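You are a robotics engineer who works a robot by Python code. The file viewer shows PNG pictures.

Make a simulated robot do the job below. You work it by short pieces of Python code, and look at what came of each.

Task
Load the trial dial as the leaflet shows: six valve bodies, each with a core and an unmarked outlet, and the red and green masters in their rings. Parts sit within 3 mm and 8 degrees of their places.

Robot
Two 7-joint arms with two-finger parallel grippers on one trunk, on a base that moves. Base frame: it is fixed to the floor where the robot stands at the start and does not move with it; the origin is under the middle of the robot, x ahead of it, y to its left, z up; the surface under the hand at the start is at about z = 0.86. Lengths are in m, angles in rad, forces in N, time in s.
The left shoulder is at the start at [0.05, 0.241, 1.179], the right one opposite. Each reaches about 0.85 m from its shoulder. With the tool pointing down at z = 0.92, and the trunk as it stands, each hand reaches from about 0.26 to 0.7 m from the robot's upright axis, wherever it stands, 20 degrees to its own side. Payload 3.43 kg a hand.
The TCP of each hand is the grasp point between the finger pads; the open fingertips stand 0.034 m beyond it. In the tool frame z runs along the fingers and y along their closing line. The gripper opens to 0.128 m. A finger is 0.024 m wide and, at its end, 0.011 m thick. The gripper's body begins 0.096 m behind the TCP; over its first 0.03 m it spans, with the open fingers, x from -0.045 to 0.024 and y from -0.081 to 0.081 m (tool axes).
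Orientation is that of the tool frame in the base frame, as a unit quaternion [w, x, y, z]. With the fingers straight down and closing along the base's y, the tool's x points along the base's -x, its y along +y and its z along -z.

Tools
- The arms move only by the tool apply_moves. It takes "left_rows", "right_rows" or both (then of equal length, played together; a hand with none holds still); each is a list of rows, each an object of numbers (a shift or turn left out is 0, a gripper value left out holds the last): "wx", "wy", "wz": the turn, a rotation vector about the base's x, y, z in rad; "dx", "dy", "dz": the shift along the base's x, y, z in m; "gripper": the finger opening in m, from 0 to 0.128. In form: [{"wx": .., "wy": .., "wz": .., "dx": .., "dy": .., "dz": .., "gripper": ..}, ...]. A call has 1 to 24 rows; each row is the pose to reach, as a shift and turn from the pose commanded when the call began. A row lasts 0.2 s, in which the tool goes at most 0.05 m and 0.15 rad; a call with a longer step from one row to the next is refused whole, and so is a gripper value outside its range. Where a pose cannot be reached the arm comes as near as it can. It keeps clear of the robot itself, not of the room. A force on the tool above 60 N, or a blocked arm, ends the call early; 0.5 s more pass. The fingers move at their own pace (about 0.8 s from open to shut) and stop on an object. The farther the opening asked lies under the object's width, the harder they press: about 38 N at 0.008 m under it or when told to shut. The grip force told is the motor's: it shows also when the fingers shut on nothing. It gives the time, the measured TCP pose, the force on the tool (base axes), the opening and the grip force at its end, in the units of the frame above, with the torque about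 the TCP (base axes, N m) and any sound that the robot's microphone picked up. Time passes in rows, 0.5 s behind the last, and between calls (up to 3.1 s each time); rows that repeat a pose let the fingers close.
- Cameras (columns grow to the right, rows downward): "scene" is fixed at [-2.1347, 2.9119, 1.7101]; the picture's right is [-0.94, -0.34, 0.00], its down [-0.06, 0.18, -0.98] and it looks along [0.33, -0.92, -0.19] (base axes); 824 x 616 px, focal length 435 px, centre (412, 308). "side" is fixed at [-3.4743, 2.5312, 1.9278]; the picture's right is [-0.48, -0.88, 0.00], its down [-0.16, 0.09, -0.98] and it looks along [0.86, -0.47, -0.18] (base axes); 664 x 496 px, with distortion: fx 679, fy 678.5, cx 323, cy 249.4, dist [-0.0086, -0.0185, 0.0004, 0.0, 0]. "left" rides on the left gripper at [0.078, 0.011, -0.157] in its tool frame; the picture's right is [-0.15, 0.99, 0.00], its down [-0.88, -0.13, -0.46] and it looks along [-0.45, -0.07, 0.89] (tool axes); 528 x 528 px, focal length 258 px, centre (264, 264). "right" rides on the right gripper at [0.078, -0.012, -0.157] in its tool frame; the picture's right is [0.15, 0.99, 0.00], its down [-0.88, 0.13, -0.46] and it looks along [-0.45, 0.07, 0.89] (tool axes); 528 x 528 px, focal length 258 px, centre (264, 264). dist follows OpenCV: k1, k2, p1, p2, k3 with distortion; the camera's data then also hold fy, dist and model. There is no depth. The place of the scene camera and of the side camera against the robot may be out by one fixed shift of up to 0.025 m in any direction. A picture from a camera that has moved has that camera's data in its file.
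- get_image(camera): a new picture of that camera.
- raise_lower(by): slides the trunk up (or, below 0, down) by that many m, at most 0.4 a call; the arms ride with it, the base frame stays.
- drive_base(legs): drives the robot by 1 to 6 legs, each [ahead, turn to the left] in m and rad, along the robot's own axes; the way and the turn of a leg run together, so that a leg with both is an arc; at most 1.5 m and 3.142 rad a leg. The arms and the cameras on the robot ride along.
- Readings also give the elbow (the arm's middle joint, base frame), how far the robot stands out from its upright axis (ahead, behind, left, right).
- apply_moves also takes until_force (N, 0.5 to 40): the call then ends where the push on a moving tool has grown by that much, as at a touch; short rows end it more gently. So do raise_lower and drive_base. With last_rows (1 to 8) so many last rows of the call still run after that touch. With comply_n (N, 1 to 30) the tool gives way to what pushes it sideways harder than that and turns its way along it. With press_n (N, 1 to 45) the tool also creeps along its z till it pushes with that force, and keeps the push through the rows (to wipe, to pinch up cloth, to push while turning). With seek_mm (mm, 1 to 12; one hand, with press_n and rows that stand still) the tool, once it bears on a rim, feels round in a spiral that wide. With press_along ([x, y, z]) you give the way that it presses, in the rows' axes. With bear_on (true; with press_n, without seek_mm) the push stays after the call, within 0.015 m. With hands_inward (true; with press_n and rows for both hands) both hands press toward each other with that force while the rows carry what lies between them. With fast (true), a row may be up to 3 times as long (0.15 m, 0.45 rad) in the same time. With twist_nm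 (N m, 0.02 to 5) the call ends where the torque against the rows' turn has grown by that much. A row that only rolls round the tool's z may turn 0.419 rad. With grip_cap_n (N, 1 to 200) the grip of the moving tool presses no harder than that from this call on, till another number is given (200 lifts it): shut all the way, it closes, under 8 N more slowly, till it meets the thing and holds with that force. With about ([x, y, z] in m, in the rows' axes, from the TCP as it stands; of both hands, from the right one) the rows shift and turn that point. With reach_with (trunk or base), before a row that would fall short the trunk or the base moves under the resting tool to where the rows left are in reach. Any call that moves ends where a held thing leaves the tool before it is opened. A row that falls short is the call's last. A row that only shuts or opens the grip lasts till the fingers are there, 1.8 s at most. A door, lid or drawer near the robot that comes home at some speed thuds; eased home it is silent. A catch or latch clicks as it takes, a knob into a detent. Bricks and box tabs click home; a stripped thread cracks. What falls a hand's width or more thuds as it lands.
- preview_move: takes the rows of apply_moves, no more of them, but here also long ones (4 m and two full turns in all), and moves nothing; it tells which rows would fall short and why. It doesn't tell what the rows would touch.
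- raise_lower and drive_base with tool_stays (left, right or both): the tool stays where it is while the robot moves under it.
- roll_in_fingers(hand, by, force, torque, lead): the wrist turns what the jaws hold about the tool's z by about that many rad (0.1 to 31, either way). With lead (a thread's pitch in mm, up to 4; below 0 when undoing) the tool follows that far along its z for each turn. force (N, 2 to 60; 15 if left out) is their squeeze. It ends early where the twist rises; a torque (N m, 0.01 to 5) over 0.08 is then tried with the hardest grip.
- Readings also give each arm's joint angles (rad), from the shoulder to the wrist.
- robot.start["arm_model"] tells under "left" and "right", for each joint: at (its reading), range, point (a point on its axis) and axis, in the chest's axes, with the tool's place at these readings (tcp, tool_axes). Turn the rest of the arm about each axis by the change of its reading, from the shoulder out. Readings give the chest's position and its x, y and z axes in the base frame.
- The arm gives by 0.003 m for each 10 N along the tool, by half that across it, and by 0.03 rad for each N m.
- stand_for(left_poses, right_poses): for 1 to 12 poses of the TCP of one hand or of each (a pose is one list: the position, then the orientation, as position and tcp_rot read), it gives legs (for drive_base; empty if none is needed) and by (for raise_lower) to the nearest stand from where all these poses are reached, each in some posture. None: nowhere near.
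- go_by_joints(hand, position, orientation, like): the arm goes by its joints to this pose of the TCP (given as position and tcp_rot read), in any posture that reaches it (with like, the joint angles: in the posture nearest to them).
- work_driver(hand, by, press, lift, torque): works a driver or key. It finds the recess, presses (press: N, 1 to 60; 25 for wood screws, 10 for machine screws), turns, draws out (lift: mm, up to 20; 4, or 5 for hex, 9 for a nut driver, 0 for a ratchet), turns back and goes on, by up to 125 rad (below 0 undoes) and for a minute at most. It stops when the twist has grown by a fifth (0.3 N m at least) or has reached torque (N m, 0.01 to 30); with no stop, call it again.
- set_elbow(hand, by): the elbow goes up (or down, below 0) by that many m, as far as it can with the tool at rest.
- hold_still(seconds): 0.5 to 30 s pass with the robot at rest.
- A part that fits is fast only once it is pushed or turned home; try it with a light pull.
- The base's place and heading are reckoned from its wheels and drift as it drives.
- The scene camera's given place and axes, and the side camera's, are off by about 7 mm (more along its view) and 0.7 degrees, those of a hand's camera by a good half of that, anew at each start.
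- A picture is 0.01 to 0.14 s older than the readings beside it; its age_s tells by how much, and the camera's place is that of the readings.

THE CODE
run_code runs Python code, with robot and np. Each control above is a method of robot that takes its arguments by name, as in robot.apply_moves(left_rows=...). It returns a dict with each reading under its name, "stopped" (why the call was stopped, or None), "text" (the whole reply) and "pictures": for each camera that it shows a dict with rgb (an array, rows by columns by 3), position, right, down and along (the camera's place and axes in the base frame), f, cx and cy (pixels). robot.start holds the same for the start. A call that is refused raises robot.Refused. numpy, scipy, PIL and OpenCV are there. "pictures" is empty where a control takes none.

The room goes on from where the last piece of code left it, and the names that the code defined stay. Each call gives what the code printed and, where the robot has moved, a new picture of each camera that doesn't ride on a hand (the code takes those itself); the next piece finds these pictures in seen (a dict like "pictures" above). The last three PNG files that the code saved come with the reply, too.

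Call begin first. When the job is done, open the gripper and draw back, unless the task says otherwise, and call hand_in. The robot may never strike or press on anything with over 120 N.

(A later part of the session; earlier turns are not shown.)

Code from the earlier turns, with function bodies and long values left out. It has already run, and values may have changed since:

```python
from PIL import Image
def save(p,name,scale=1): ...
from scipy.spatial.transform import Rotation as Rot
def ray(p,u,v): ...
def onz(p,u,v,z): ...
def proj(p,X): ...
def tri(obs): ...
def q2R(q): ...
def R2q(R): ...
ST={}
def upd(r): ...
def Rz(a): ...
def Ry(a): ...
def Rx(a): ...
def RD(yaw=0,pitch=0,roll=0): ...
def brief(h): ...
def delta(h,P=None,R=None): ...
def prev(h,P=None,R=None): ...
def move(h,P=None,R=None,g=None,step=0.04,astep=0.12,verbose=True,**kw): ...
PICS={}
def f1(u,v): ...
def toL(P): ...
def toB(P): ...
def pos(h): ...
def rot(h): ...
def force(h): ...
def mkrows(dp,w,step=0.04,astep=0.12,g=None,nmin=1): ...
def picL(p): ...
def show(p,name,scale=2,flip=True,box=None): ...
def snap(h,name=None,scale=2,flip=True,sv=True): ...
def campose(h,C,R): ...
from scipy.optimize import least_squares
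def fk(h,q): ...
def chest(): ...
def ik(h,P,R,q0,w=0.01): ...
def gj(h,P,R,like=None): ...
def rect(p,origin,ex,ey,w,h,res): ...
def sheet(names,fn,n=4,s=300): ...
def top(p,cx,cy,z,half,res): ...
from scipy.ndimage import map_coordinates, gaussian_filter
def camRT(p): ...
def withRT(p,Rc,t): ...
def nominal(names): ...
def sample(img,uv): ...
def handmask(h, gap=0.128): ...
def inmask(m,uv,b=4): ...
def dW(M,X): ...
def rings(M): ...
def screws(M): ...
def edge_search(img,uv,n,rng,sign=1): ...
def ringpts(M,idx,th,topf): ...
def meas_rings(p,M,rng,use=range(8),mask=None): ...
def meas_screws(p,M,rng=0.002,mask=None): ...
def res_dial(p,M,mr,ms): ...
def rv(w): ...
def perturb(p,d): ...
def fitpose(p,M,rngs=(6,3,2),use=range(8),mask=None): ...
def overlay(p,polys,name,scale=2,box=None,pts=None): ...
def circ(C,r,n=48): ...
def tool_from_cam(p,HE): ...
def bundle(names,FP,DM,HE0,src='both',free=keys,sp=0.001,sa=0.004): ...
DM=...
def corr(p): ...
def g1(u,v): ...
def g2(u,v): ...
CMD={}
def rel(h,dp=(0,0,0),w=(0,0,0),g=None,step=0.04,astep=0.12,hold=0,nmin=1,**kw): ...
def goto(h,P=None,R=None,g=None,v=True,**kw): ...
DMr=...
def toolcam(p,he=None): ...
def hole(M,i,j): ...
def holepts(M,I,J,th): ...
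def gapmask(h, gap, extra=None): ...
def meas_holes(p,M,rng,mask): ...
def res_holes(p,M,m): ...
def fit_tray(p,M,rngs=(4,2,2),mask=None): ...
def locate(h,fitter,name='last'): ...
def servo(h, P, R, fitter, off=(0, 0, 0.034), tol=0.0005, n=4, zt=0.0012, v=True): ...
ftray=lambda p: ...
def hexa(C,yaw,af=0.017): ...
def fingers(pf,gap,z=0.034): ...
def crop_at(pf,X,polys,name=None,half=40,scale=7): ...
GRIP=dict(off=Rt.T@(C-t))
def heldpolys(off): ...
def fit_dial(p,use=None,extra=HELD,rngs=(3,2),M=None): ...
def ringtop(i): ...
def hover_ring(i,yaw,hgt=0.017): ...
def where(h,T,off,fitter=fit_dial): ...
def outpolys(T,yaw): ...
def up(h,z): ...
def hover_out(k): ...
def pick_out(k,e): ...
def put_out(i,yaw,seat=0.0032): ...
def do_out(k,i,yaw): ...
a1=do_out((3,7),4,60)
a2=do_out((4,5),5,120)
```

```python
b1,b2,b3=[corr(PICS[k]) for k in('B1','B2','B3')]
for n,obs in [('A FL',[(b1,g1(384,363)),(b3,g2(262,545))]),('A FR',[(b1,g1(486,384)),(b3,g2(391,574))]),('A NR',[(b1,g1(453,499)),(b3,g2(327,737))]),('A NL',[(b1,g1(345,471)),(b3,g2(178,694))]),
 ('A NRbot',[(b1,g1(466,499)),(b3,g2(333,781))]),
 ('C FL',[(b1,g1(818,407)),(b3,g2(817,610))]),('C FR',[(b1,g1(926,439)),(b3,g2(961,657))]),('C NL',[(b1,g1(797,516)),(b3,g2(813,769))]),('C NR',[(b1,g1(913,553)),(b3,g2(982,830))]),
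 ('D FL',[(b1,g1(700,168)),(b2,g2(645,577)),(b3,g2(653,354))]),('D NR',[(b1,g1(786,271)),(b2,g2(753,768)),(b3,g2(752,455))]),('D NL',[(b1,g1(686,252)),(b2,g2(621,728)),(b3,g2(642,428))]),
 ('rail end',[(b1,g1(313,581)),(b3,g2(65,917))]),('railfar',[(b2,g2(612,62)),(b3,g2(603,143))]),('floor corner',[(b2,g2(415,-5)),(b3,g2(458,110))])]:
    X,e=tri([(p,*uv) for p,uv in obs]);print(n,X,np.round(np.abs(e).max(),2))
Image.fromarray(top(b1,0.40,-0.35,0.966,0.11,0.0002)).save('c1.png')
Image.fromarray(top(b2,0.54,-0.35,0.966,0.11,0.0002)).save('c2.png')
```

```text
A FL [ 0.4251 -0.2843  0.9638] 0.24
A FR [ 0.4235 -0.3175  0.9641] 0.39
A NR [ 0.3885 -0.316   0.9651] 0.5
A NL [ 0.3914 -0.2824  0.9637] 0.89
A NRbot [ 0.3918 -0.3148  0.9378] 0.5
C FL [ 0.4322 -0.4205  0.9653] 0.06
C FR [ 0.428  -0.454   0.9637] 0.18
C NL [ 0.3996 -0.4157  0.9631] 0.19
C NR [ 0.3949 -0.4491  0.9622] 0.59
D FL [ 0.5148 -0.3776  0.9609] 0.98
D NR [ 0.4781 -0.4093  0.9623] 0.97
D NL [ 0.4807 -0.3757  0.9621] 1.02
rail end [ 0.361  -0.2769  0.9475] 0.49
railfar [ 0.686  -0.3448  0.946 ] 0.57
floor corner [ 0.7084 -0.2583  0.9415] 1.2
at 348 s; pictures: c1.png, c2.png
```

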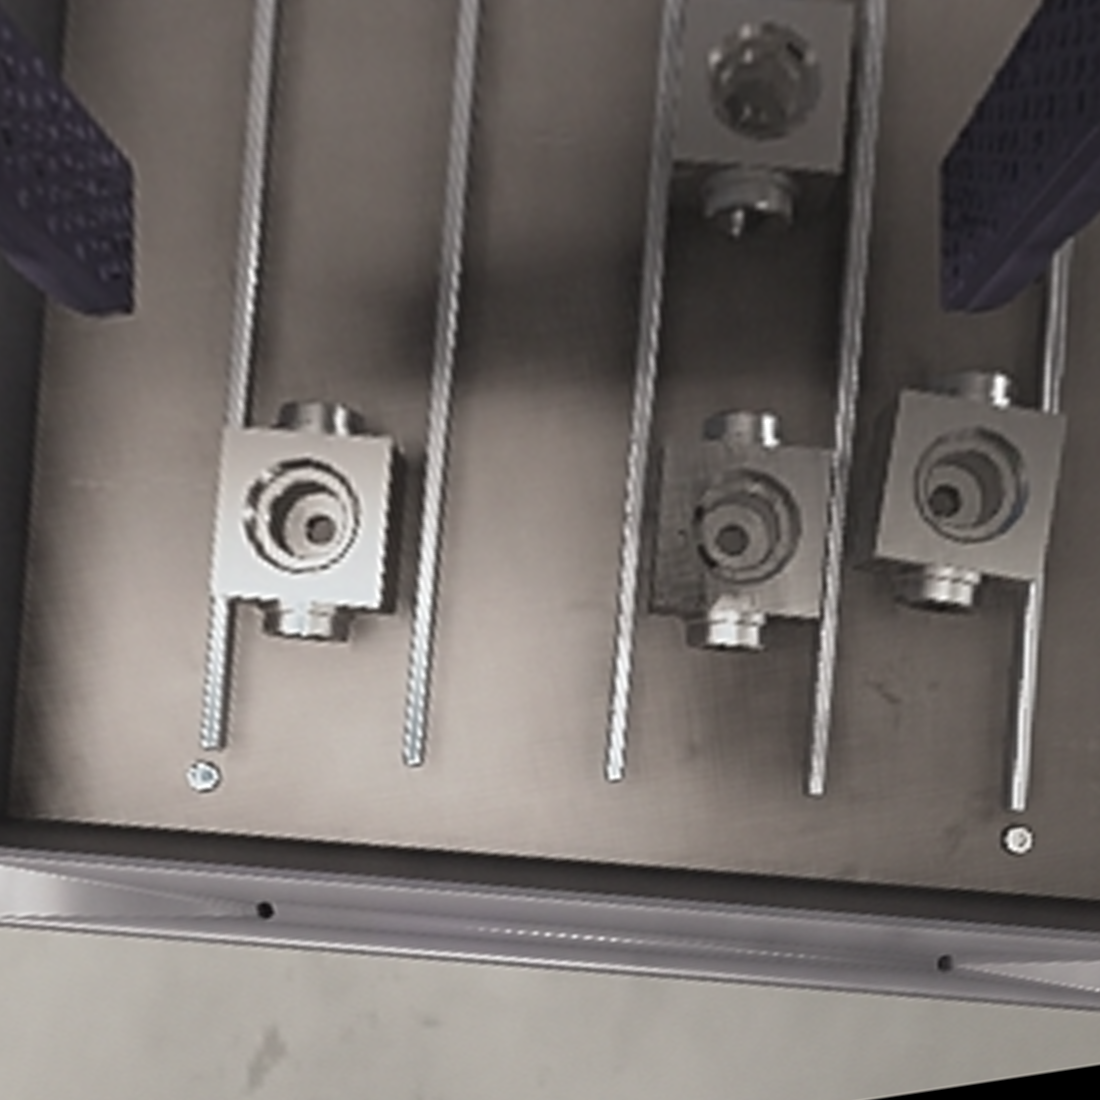

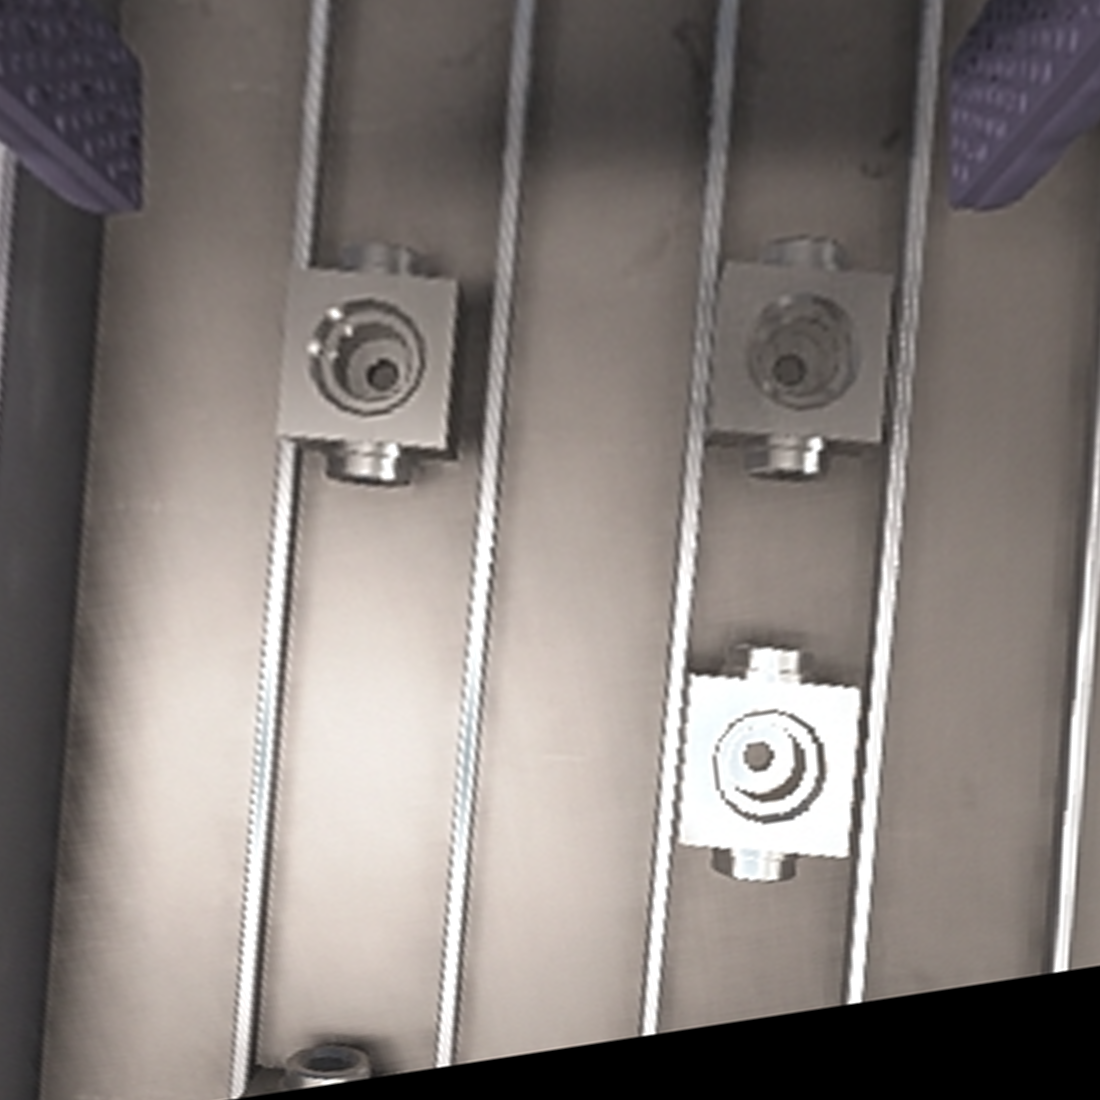

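```python
def nestW(i,X): return dW(DM,(np.array(X,float)+[0.118,0,0])@Rz(60*i).T)
ims=[]
for k,i in(('CR12',3),('CR0',3),('CR6',4),('CR7',2),('CR11',5),('CR4',3)):
    p=fit_dial(corr(PICS[k]),extra=None);PICS[k+'f']=p
    o=nestW(i,[0.04,0.04,0.012]);Rn=Rz(60*i+DM['yaw'])
    ims.append(rect(p,o,Rn@[0,-1,0],Rn@[-1,0,0],0.07999,0.07999,0.00016))
    print(k,Rn.T@(p['position']-nestW(i,[0,0,0.012])))
Image.fromarray(np.vstack([np.hstack(ims[:3]),np.hstack(ims[3:])])).save('c1.png')
```

```text
CR12 [-0.041   0.0099  0.2182]
CR0 [-0.0427  0.0084  0.2488]
CR6 [-0.0371 -0.018   0.2469]
CR7 [-0.0515  0.0262  0.2536]
CR11 [-0.1133 -0.0099  0.2391]
CR4 [-0.0906 -0.0601  0.2179]
at 348 s; pictures: c1.png
```

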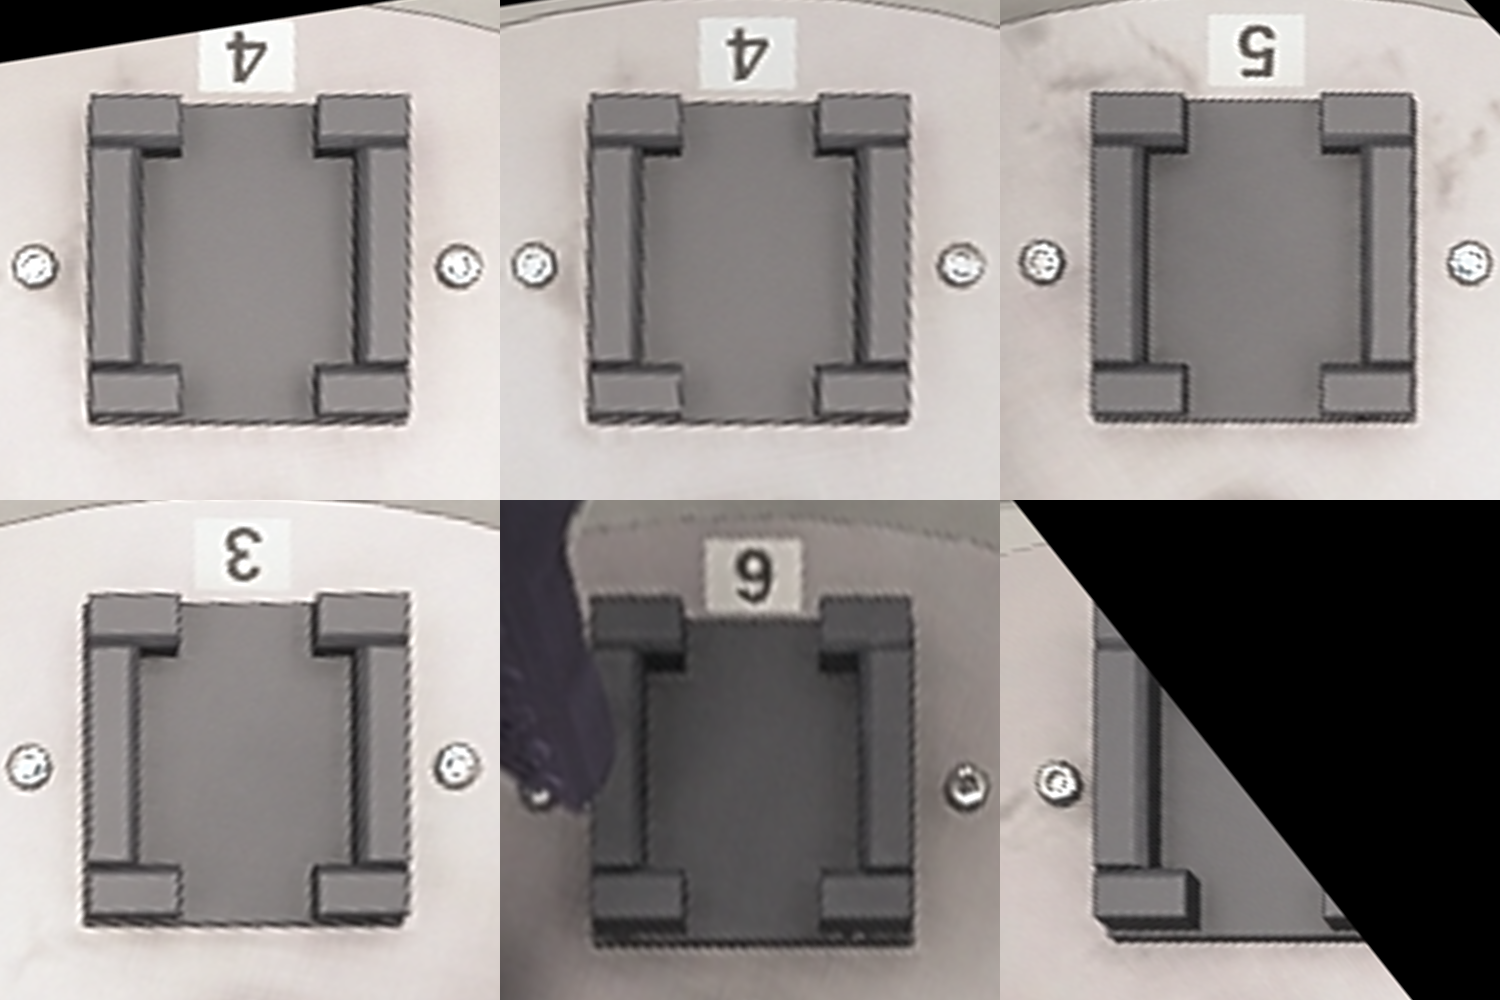

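```python
goto('right',[0.45,-0.36,1.08],RD(-90,0))
goto('right',[0.45,-0.40,1.07],RD(-90,30));snap('right','B4',sv=False)
goto('right',[0.43,-0.38,1.08],RD(-175,0))
t=prev('right',[0.43,-0.38,1.07],RD(-175,35))['text'];print(t)
if 'every' in t:
    goto('right',[0.43,-0.38,1.07],RD(-175,35));snap('right','B5',sv=False)
    goto('right',[0.43,-0.38,1.08],RD(-175,0))
    show(PICS['B5'],'c2',3,True,(60,0,460,310))
goto('right',[0.43,-0.35,1.08],RD(-90,0));goto('right',[0.43,-0.35,1.08],RD(0,0))
show(PICS['B4'],'c1',3,True,(30,0,490,310))
```

```text
right p=[ 0.4513 -0.3619  1.0804] gap=0.1279 gf=0.2 F=[-0.6, 0.1, 0.6] T=[0.01, 0.01, 0.0] stop=None err [-1.3  1.9 -0.4] [ 0.09 -0.07  0.  ]
right p=[ 0.4509 -0.4024  1.0687] gap=0.1279 gf=0.0 F=[0.4, 0.0, 0.3] T=[-0.02, 0.01, -0.02] stop=None err [-0.9  2.4  1.3] [-0.2  -0.28  0.02]
right p=[ 0.431  -0.3811  1.0788] gap=0.1279 gf=0.1 F=[0.2, 0.4, 1.2] T=[0.03, 0.01, 0.02] stop=None err [-1.   1.1  1.2] [-0.26  0.19 -0.05]
every row is in reach
right p=[ 0.4305 -0.3811  1.0697] gap=0.1279 gf=0.0 F=[-0.7, 0.1, -0.2] T=[0.01, 0.0, -0.01] stop=None err [-0.5  1.1  0.3] [-0.42 -0.19 -0.14]
right p=[ 0.4306 -0.381   1.0794] gap=0.1279 gf=0.1 F=[0.0, -0.3, -0.8] T=[0.0, -0.01, -0.02] stop=None err [-0.6  1.   0.6] [-0.17  0.32 -0.5 ]
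right p=[ 0.4309 -0.351   1.0812] gap=0.1279 gf=0.0 F=[0.2, -0.3, -0.1] T=[0.02, 0.01, 0.0] stop=None err [-0.9  1.  -1.2] [-0.27 -0.52 -0.16]
right p=[ 0.431  -0.3509  1.0796] gap=0.1279 gf=0.2 F=[-0.1, 0.1, -0.2] T=[0.05, -0.03, -0.03] stop=None err [-1.   0.9  0.4] [ 0.15 -0.33 -0.1 ]
at 365 s; pictures: scene, side, c2.png, c1.png
```

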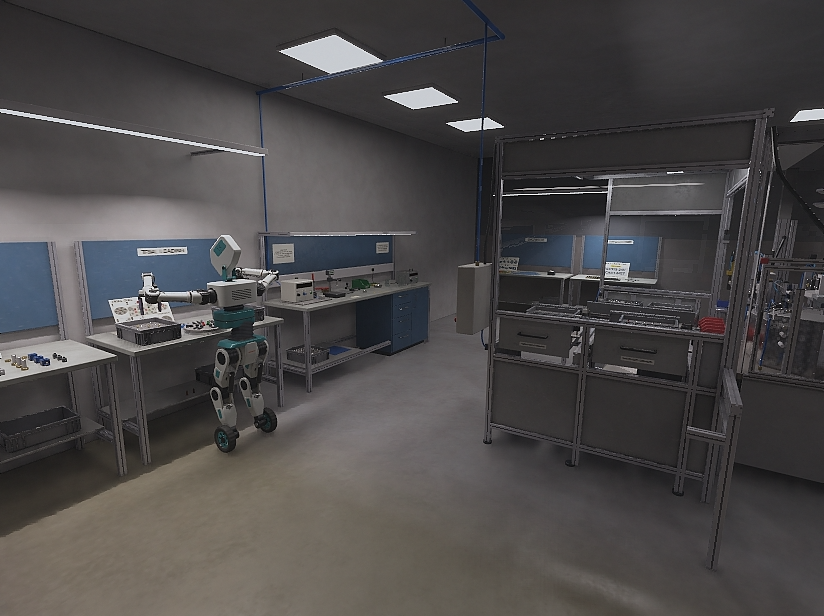

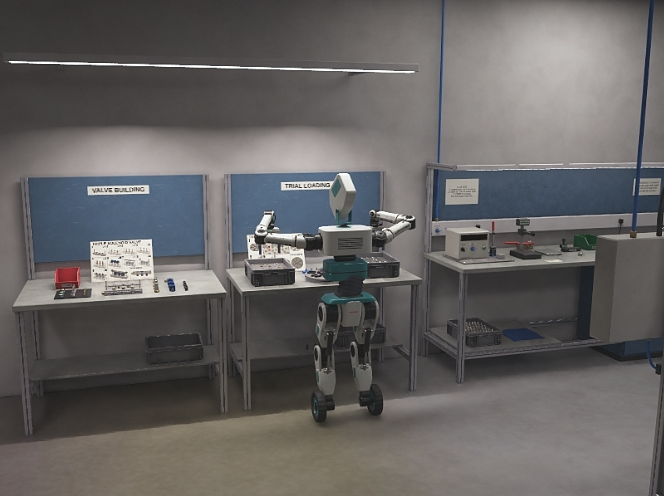

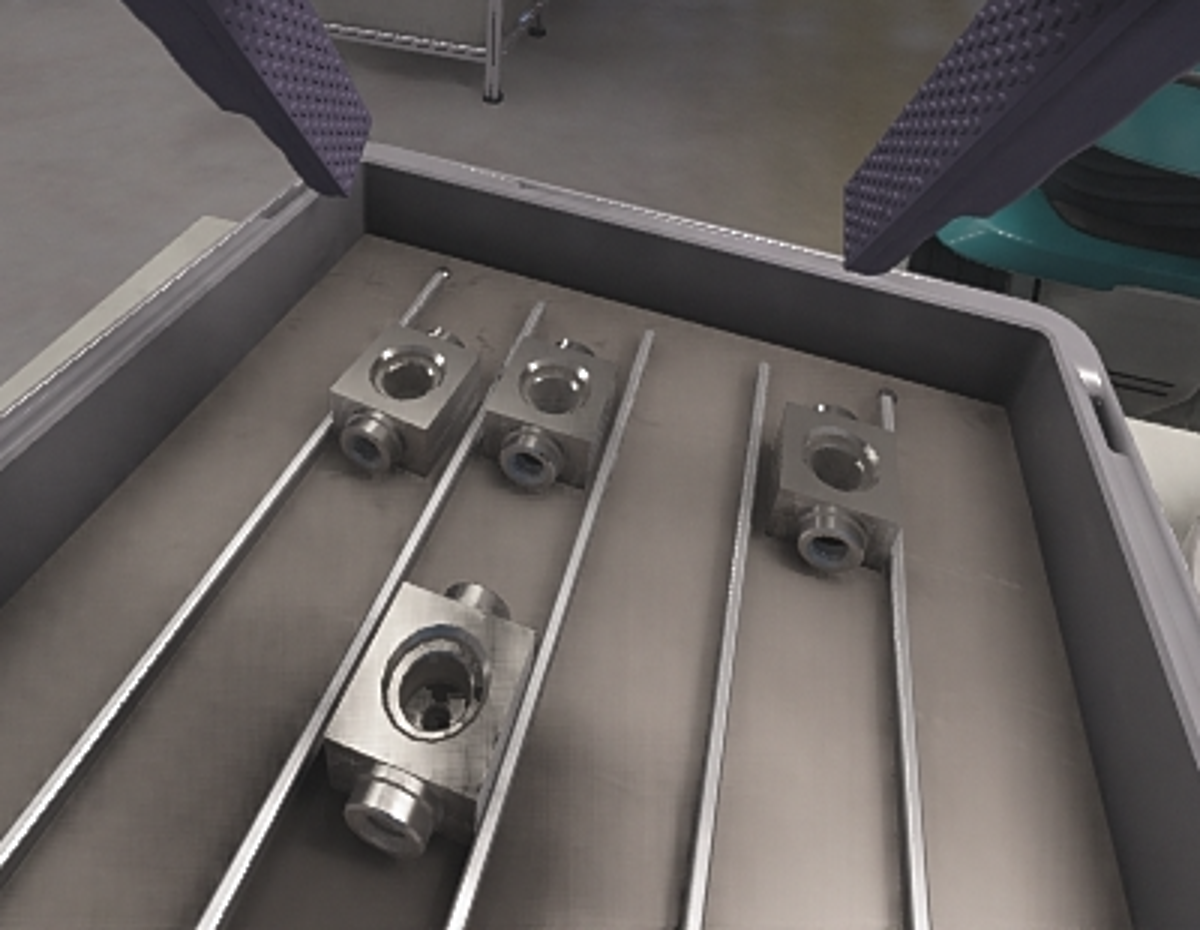

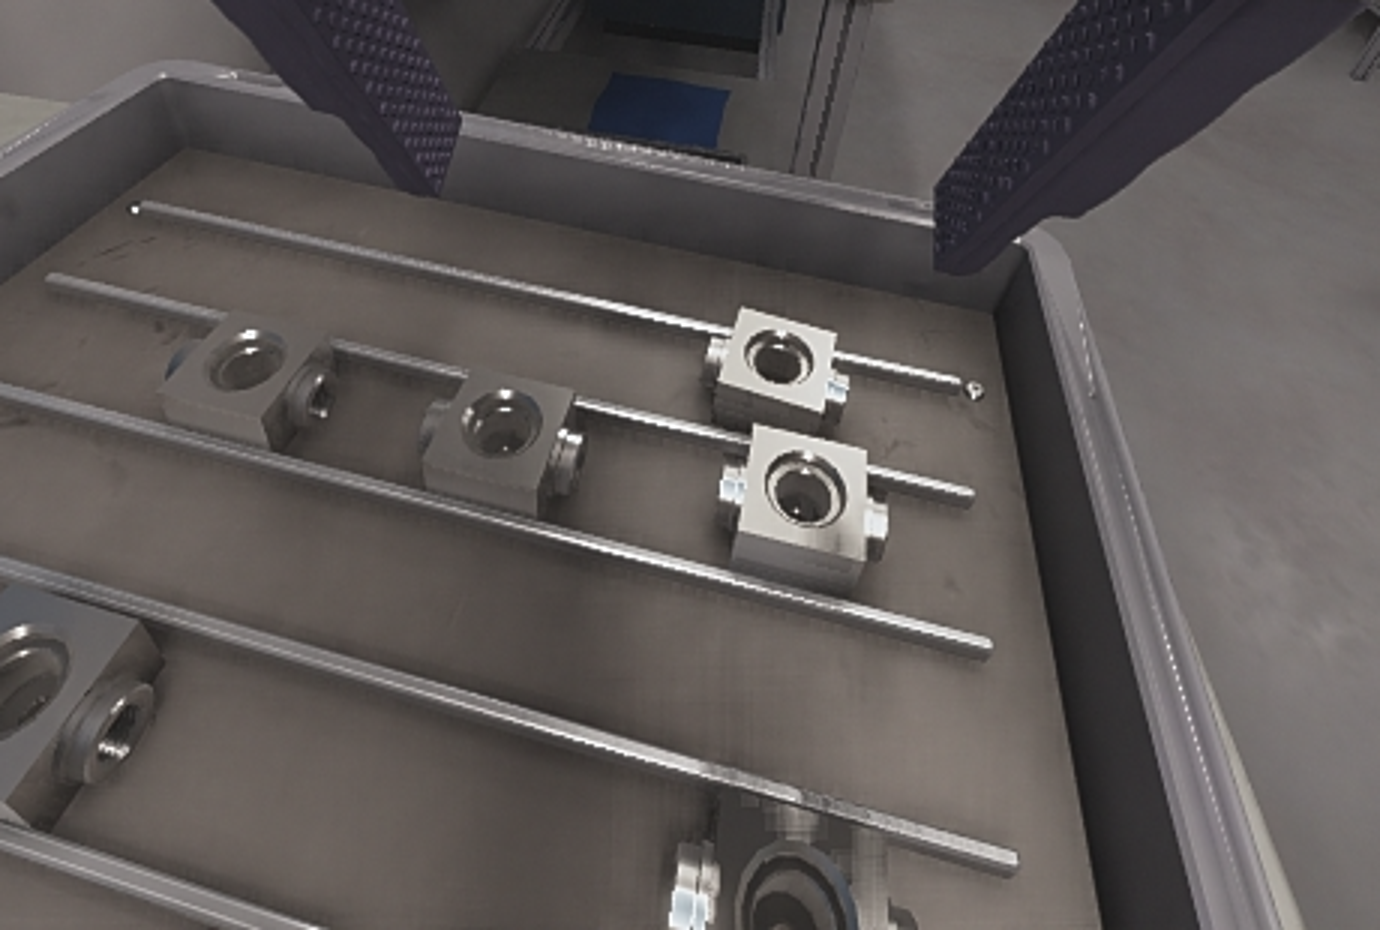

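```python
BOD={'A':[0.4071,-0.3000,-3],'B':[0.4046,-0.3895,-3.5],'C':[0.4135,-0.4347,-8],'D':[0.4966,-0.394,-4],'E':[0.579,-0.3132,-4.3],'F':[0.580,-0.4008,-4.2]}
BG=dict(z=0.9638,w=0.017,r=0.0113)
def bodymodel(w,r):
    s=np.linspace(-0.85,0.85,12)*w;P=[];N=[]
    for a in range(4):
        Rr=Rz(90*a)
        for t in s: P.append(Rr@[w,t,0]);N.append(Rr@[1,0,0])
    for t in np.arange(24)*np.pi/12:
        n=np.array([np.cos(t),np.sin(t),0]);P.append(n*r);N.append(n)
    return np.array(P),np.array(N)
def meas_edges(p,X,Nn,rng,mask,thr=6):
    img=gaussian_filter(p['rgb'].astype(float).mean(2),0.5)
    uv=proj(p,X);Tn=np.cross(Nn,[0,0,1.]);t=proj(p,X+Tn*1e-4)-uv
    n=np.stack([t[:,1],-t[:,0]],-1);n/=np.linalg.norm(n,axis=1)[:,None]
    off,g=edge_search(img,uv,n,rng,0);ok=inmask(mask,uv)&(g>thr)&(np.abs(off)<rng)
    return ok,uv+off[:,None]*n,n
def bodyW(b,z,P): return P@Rz(b[2]).T+[b[0],b[1],z]
bs=[corr(PICS[k]) for k in('B1','B2','B3','B4','B5')];mk=gapmask('right',0.128);names=list(BOD)
dv=np.zeros((5,6))
for rng in(2.5,2,1.5,1.25):
    P,N=bodymodel(BG['w'],BG['r'])
    ms={(i,n):meas_edges(perturb(p,dv[i]),bodyW(BOD[n],BG['z'],P),N@Rz(BOD[n][2]).T,rng,mk) for i,p in enumerate(bs) for n in names}
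    def f(x):
        P,N=bodymodel(x[1],x[2]);r=[];d=x[21:].reshape(5,6);ps=[perturb(p,d[i]) for i,p in enumerate(bs)]
        for (i,n),(ok,uv,nn) in ms.items():
            j=names.index(n);b=x[3+3*j:6+3*j]*[1,1,1000]
            if ok.sum()>10: r.append(((proj(ps[i],bodyW(b,x[0],P[ok]))-uv[ok])*nn[ok]).sum(1)/0.7)
        return np.r_[np.concatenate(r),(d/np.array([.0005]*3+[.001]*3)).ravel()]
    x0=np.r_[BG['z'],BG['w'],BG['r'],np.ravel([np.array(BOD[n])/[1,1,1000] for n in names]),dv.ravel()]
    s=least_squares(f,x0,loss='soft_l1',x_scale=1e-3);x=s.x
    BG=dict(z=x[0],w=x[1],r=x[2]);dv=x[21:].reshape(5,6)
    for j,n in enumerate(names): BOD[n]=x[3+3*j:6+3*j]*[1,1,1000]
print(BG,BOD,dv*1000,np.median(np.abs(s.fun)))
def sq(w=0.017): return np.array([[w,w,0],[w,-w,0],[-w,-w,0],[-w,w,0],[w,w,0]])
def bodypolys(b,z): return [(bodyW(b,z,sq()),(0,255,255)),(circ([b[0],b[1],z],0.0113),(0,255,255))]
overlay(perturb(bs[2],dv[2]),sum([bodypolys(BOD[n],BG['z']) for n in names],[]),'c1',4,(110,0,420,260));
```

```text
{'z': np.float64(0.9628786859224446), 'w': np.float64(0.017141974164997974), 'r': np.float64(0.011635667235463429)} {'A': array([ 0.4077, -0.3001, -4.3405]), 'B': array([ 0.4056, -0.3895, -4.5108]), 'C': array([ 0.414 , -0.4354, -9.0627]), 'D': array([ 0.4956, -0.3933, -4.33  ]), 'E': array([ 0.5784, -0.3119, -4.7238]), 'F': array([ 0.5795, -0.4002, -4.6698])} [[ 0.5977 -0.2705 -0.6776 -0.4949  0.6057 -0.0365]
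 [-0.7438  0.7572 -0.0015  0.4095  0.3709 -0.4107]
 [-0.2645 -0.3695  0.2306 -0.2559  0.2414  0.0612]
 [ 0.1413  0.3749  0.676   2.9473 -0.4636  0.4884]
 [ 0.1338 -0.1956 -0.2282 -0.3414 -0.1051 -0.2989]] 0.29145154414742774
at 365 s; pictures: c1.png
```

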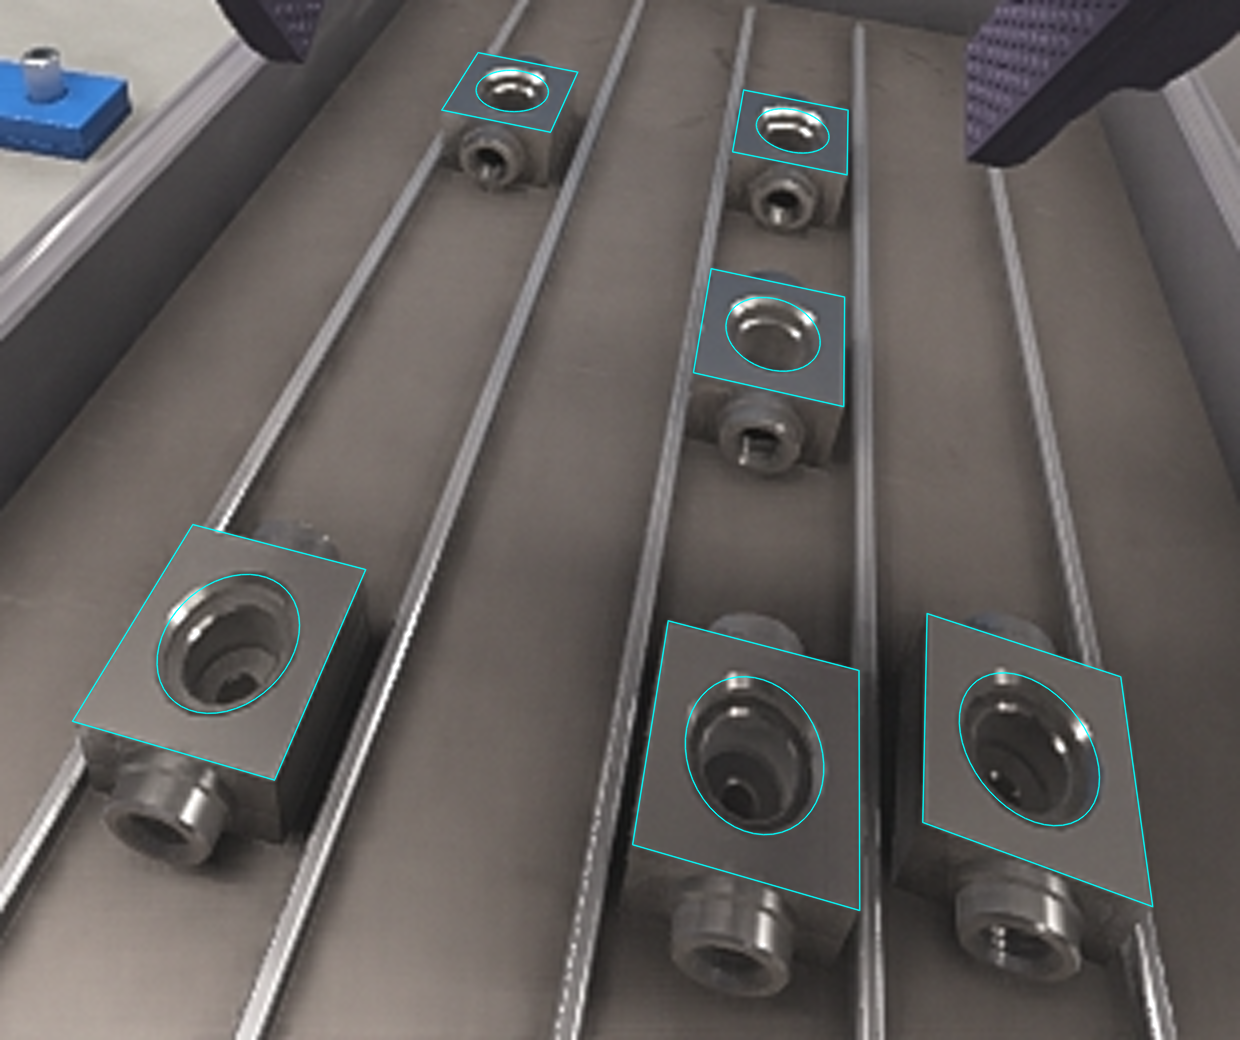

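```python
INBIN=list(BOD)
def fit_bin(p,rngs=(2.5,1.5,1.25)):
    mask=gapmask('right',p['gap']);p0=p;P,N=bodymodel(0.0171,0.0116)
    for rng in rngs:
        ms={n:meas_edges(p,bodyW(BOD[n],BG['z'],P),N@Rz(BOD[n][2]).T,rng,mask) for n in INBIN}
        d0=np.r_[p['position']-p0['position'],Rot.from_matrix(camRT(p)[0]@camRT(p0)[0].T).as_rotvec()]
        def f(d):
            q=perturb(p,d)
            return np.concatenate([((proj(q,bodyW(BOD[n],BG['z'],P[ok]))-uv[ok])*nn[ok]).sum(1)/1.0 for n,(ok,uv,nn) in ms.items() if ok.sum()>8]+[(d0+d)/np.array([.0008]*3+[.001]*3)])
        s=least_squares(f,np.zeros(6),loss='soft_l1',x_scale=1e-3);p=perturb(p,s.x)
    return p
def fit_held(p,off,rngs=(2.5,1.5,1.25),zs=0.0005):
    # off: middle of the top face in the tool frame
    q=toolcam(p);mask=gapmask(p['hand'],p['gap']+0.003);P,N=bodymodel(0.0171,0.0116);off0=off.copy()
    keep=np.abs(N[:,1])<0.999;keep[48:]=True;P,N=P[keep],N[keep]
    for rng in rngs:
        ok,uv,nn=meas_edges(q,P+off,N,rng,mask,4)
        s=least_squares(lambda o:np.r_[((proj(q,P[ok]+o)-uv[ok])*nn[ok]).sum(1)/0.7,(o-off0)/[0.003,0.001,zs]],off,loss='soft_l1',x_scale=1e-3);off=s.x
    return off,uv[ok]
def held_img(p,off,pts=None):
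    q=toolcam(p);c=proj(q,off+[0,0,0.008]);return overlay(q,[(sq()+off,(0,255,255)),(circ(off,0.0116),(0,255,255))],None,6,(c[0]-47,c[1]-47,c[0]+47,c[1]+47),pts)[:560,:560]
def pick_body(n,depth=0.011,g=0.047):
    b=BOD[n];C=np.array([b[0],b[1],BG['z']]);R=RD(b[2]);h='right'
    up(h,1.08);goto(h,[C[0],C[1],1.08],R,g=g,v=False)
    goto(h,C+[0,0,0.034+0.015],R,g=g,v=False)
    pf,e=servo(h,C+[0,0,0.008],R,fit_bin,tol=0.0012,zt=0.002,n=2);CMD[h]=(pf['t'],pf['Rt'])
    a=crop_at(pf,C,bodypolys(b,BG['z']))
    r=rel(h,np.r_[e[:2]*0.7,-0.008-depth+e[2]+0.001],step=0.004,until_force=5)
    if r['stopped']: print(r['text']);raise Exception('stopped')
    pf,e=servo(h,C-[0,0,depth],R,fit_bin,tol=0.0009,zt=0.001,n=2);CMD[h]=(pf['t'],pf['Rt'])
    rel(h,g=0.02,hold=2);print(brief(h))
    if not 0.030<ST['right_finger_gap']<0.0345: raise Exception('odd gap')
    pf,t,Rt=locate(h,fit_bin);off=Rt.T@(C-t);print('off',off*1000)
    r=rel(h,[0,0,0.012],step=0.003,until_force=12)
    if r['stopped']: print(r['text']);raise Exception('stopped')
    rel(h,[0,0,0.04],step=0.015);INBIN.remove(n)
    p=snap(h,'held',sv=False);off[1]=0;o2,pts=fit_held(p,off);print(brief(h),'held',o2*1000)
    GRIP['off']=o2;GRIP['off0']=off
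    return np.hstack([a,held_img(p,o2)])
Image.fromarray(pick_body('A')).save('c1.png')
```

```text
servo [ 0.42  2.22 -6.25] [ 0.4  -0.14 -0.31] vs reading [ 0.1 -0.7 -0.6]
  servo [-0.4  -0.18 -0.39] [-0.36  0.12  0.26] vs reading [-0.4 -1.2 -1.8]
  servo [-0.67  1.24  0.04] [-0.36  0.12  0.24] vs reading [ 0.1 -0.7 -1.1]
  servo [-0.3  -0.23  0.29] [ 0.36 -0.03 -0.27] vs reading [ 0.4 -1.1 -0.5]
right p=[ 0.4072 -0.2987  0.9853] gap=0.0339 gf=38.2 F=[0.4, -0.4, -0.1] T=[-0.04, 0.02, 0.02] stop=None
off [ 0.3469 -0.2037 22.4646]
right p=[ 0.4082 -0.2974  1.0382] gap=0.0339 gf=38.1 F=[-0.3, 0.1, -1.6] T=[-0.02, 0.0, 0.03] stop=None held [ 0.271   0.0659 22.5153]
at 373 s; pictures: scene, side, c1.png
```

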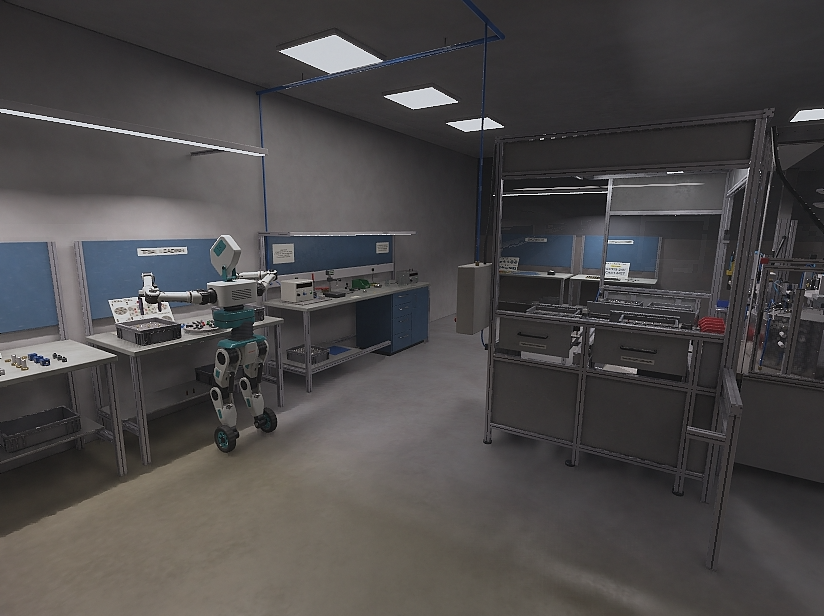

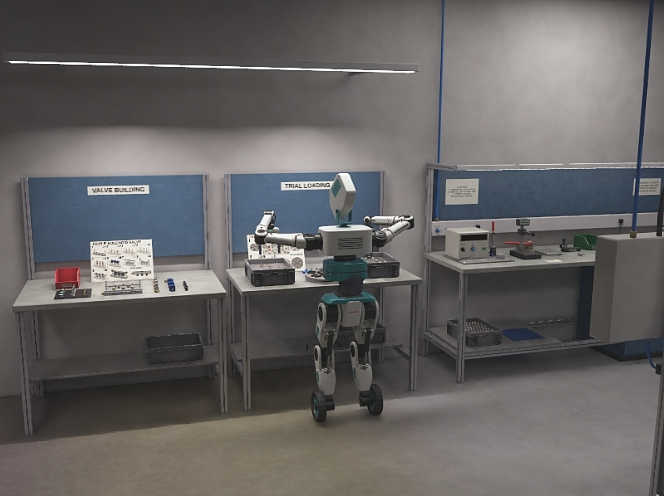

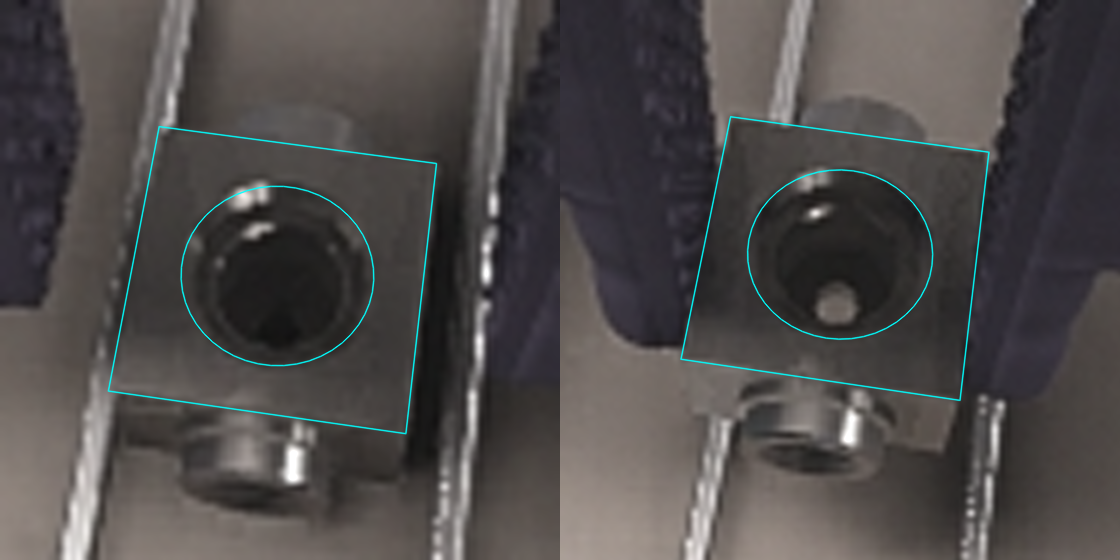

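```python
HELDB=np.array([[x,y,z] for x in(-.029,.029) for y in(-.02,.02) for z in(0.018,0.052)])
fitR=lambda p: fit_dial(p,extra=HELDB,M=DMr)
def nestC(i,z=0): return dW(DMr,Rz(60*i)@[DMr['sr'],0,z])
def nestpolys(i,z=0.010):
    c=nestC(i,z);return [(bodyW([c[0],c[1],60*i+DMr['yaw']],c[2],sq(w)),(255,255,0)) for w in(0.0175,0.0255)]
def hover_nest(i,yaw):
    h='right';T=nestC(i);R=RD(yaw+DMr['yaw']);off=GRIP['off']
    up(h,1.08);goto(h,[T[0],T[1],1.08],R,v=False)
    goto(h,T+[0,0,0.062]-R@off,R,v=False)
    pf,e=servo(h,T+[0,0,0.05],R,fitR,off=off,tol=0.0015,zt=0.002,n=1);CMD[h]=(pf['t'],pf['Rt'])
    o2,_=fit_held(pf,GRIP['off0']);print('held',o2*1000,pf['q'])
    return crop_at(pf,T+[0,0,0.025],nestpolys(i)+[((sq()+off)@pf['Rt'].T+pf['t'],(0,255,255))],'c1',56,5)
hover_nest(0,0)
T=nestC(0);off=GRIP['off'];R=RD(DMr['yaw'])
pf,e=servo('right',T+[0,0,0.038],R,fitR,off=off,tol=0.0005,n=5);CMD['right']=(pf['t'],pf['Rt'])
r=rel('right',np.r_[e[:2]*0.5,-0.015+e[2]],step=0.00075,until_force=4.5)
e=where('right',T,off,fitR);pf=PICS['last']
crop_at(pf,T+[0,0,0.025],nestpolys(0)+[((sq()+off)@pf['Rt'].T+pf['t'],(0,255,255))],'c2',56,8);
```

```text
servo [  0.32  -0.21 -12.88] [-0.16 -0.17  0.28] vs reading [ 0.2 -0.5 -0.2]
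  servo [ 0.04 -0.35  0.12] [-0.16 -0.18  0.25] vs reading [-0.4  0.4 -0.1]
held [ 0.359   0.1749 22.1488] (228, 5, 0.19)
  servo [  0.04  -0.35 -11.87] [-0.17 -0.18  0.25] vs reading [-0.4  0.4 -0.1]
  servo [-0.44  0.63  1.56] [-0.1  -0.27  0.3 ] vs reading [-0.5  0.1 -0.1]
  servo [ 0.07 -0.3   0.  ] [-0.41  0.22 -0.22] vs reading [-0.9  0.7 -0.4]
  at [-0.49  0.27 29.87] F [-0.4 -0.5 -2.3] stop stopped in row 18 (right hand): the forc
at 383 s; pictures: scene, side, c1.png, c2.png
```

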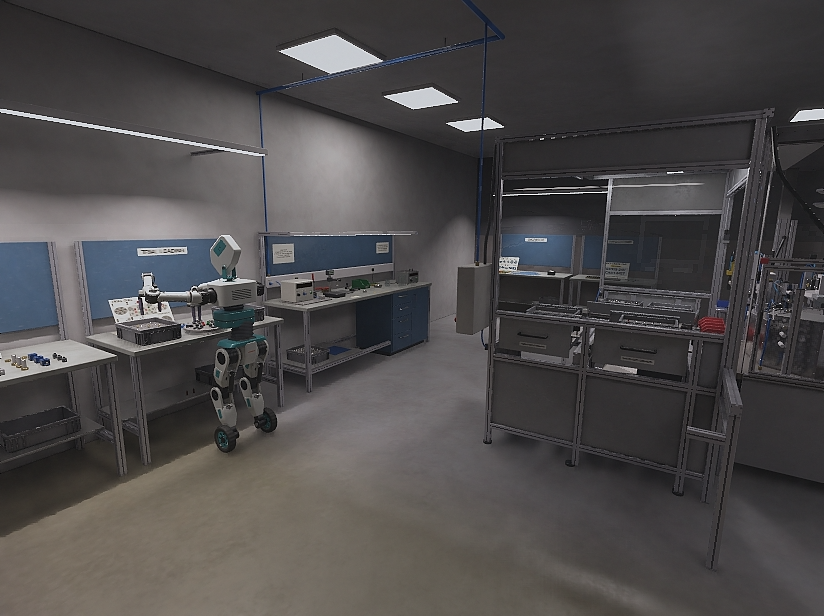

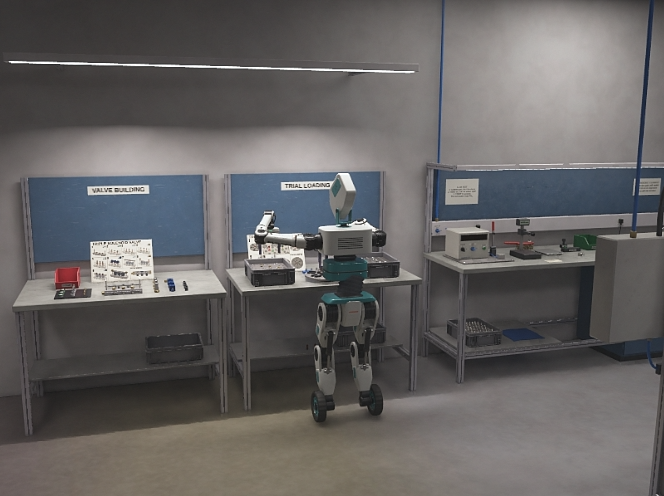

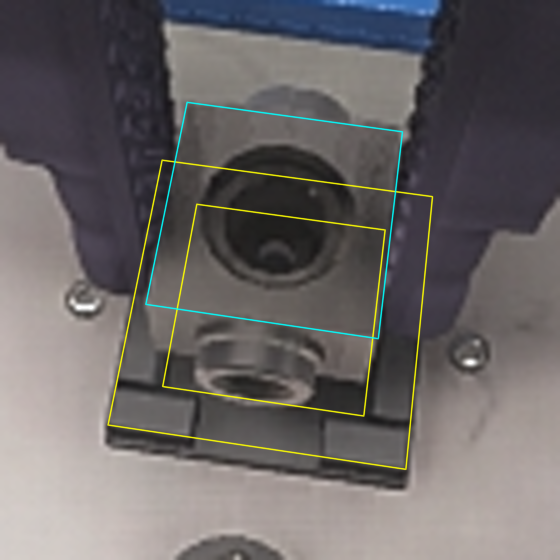

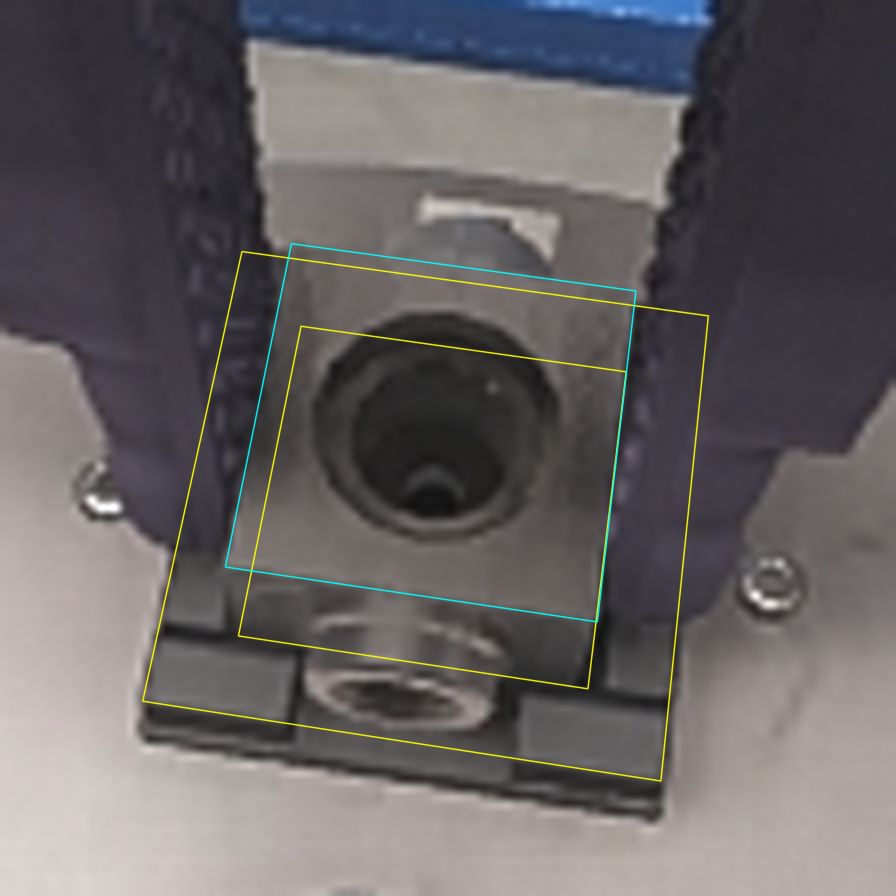

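```python
q=toolcam(PICS['held']);c=proj(q,off+[0,0,0.008]);u0,v0=int(c[0]-47),int(c[1]-47);n_=int(c[0]+47)-u0
def px(u,v): return u0+n_-(u-560)/6,v0+n_-v/6
for u,v in[(960,400),(944,451),(697,412)]:
    o,d=ray(q,*px(u,v));print((o+d*(off[0]+0.017-o[0])/d[0]-off)*1000)
o,d=ray(q,*px(837,303));print('hole',(o+d*(off[0]-o[0])/d[0]-off)*1000)
for i,(p,uv) in enumerate([(bs[2],g2(333,781))]):
    o,d=ray(perturb(p,dv[2]),*uv);b=BOD['A'];Cn=bodyW(b,BG['z'],np.array([-0.017,-0.017,0]));print('in bin',(o+d*(Cn[0]-o[0])/d[0]-Cn)*1000)
```

```text
[ 17.     -16.9907  -0.1457]
[ 17.     -16.7141  20.8339]
[17.     16.3403 19.9494]
hole [-0.      0.1203 16.8554]
in bin [  0.      -0.2673 -19.5436]
at 383 s; pictures: none, as the robot has not moved
```

```python
for k in range(5):
    r=rel('right',[0,0,-0.0015],step=0.0005,hold=2)
    e=where('right',T,off,fitR)
    if force('right')[2]>3: break
pf=PICS['last'];o2,_=fit_held(pf,GRIP['off0']);print('held',o2*1000,ST['right_torque'])
crop_at(pf,T+[0,0,0.025],nestpolys(0),'c2',56,8);
```

```text
at [ 0.18  0.47 28.72] F [ 0.3 -2.9 -1.2] stop None
  at [-0.17  0.51 28.22] F [ 0.2 -4.8 -1.7] stop None
  at [-0.57  0.51 26.89] F [ 0.9 -3.9 -0.9] stop None
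  at [-0.52  0.42 24.57] F [ 1.1 -3.1 -1.5] stop None
  at [-0.39  0.49 24.39] F [-0.2 -3.5  0.4] stop None
held [ 0.2631  0.157  22.3601] [-0.15, 0.05, 0.01]
at 388 s; pictures: scene, side, c2.png
```

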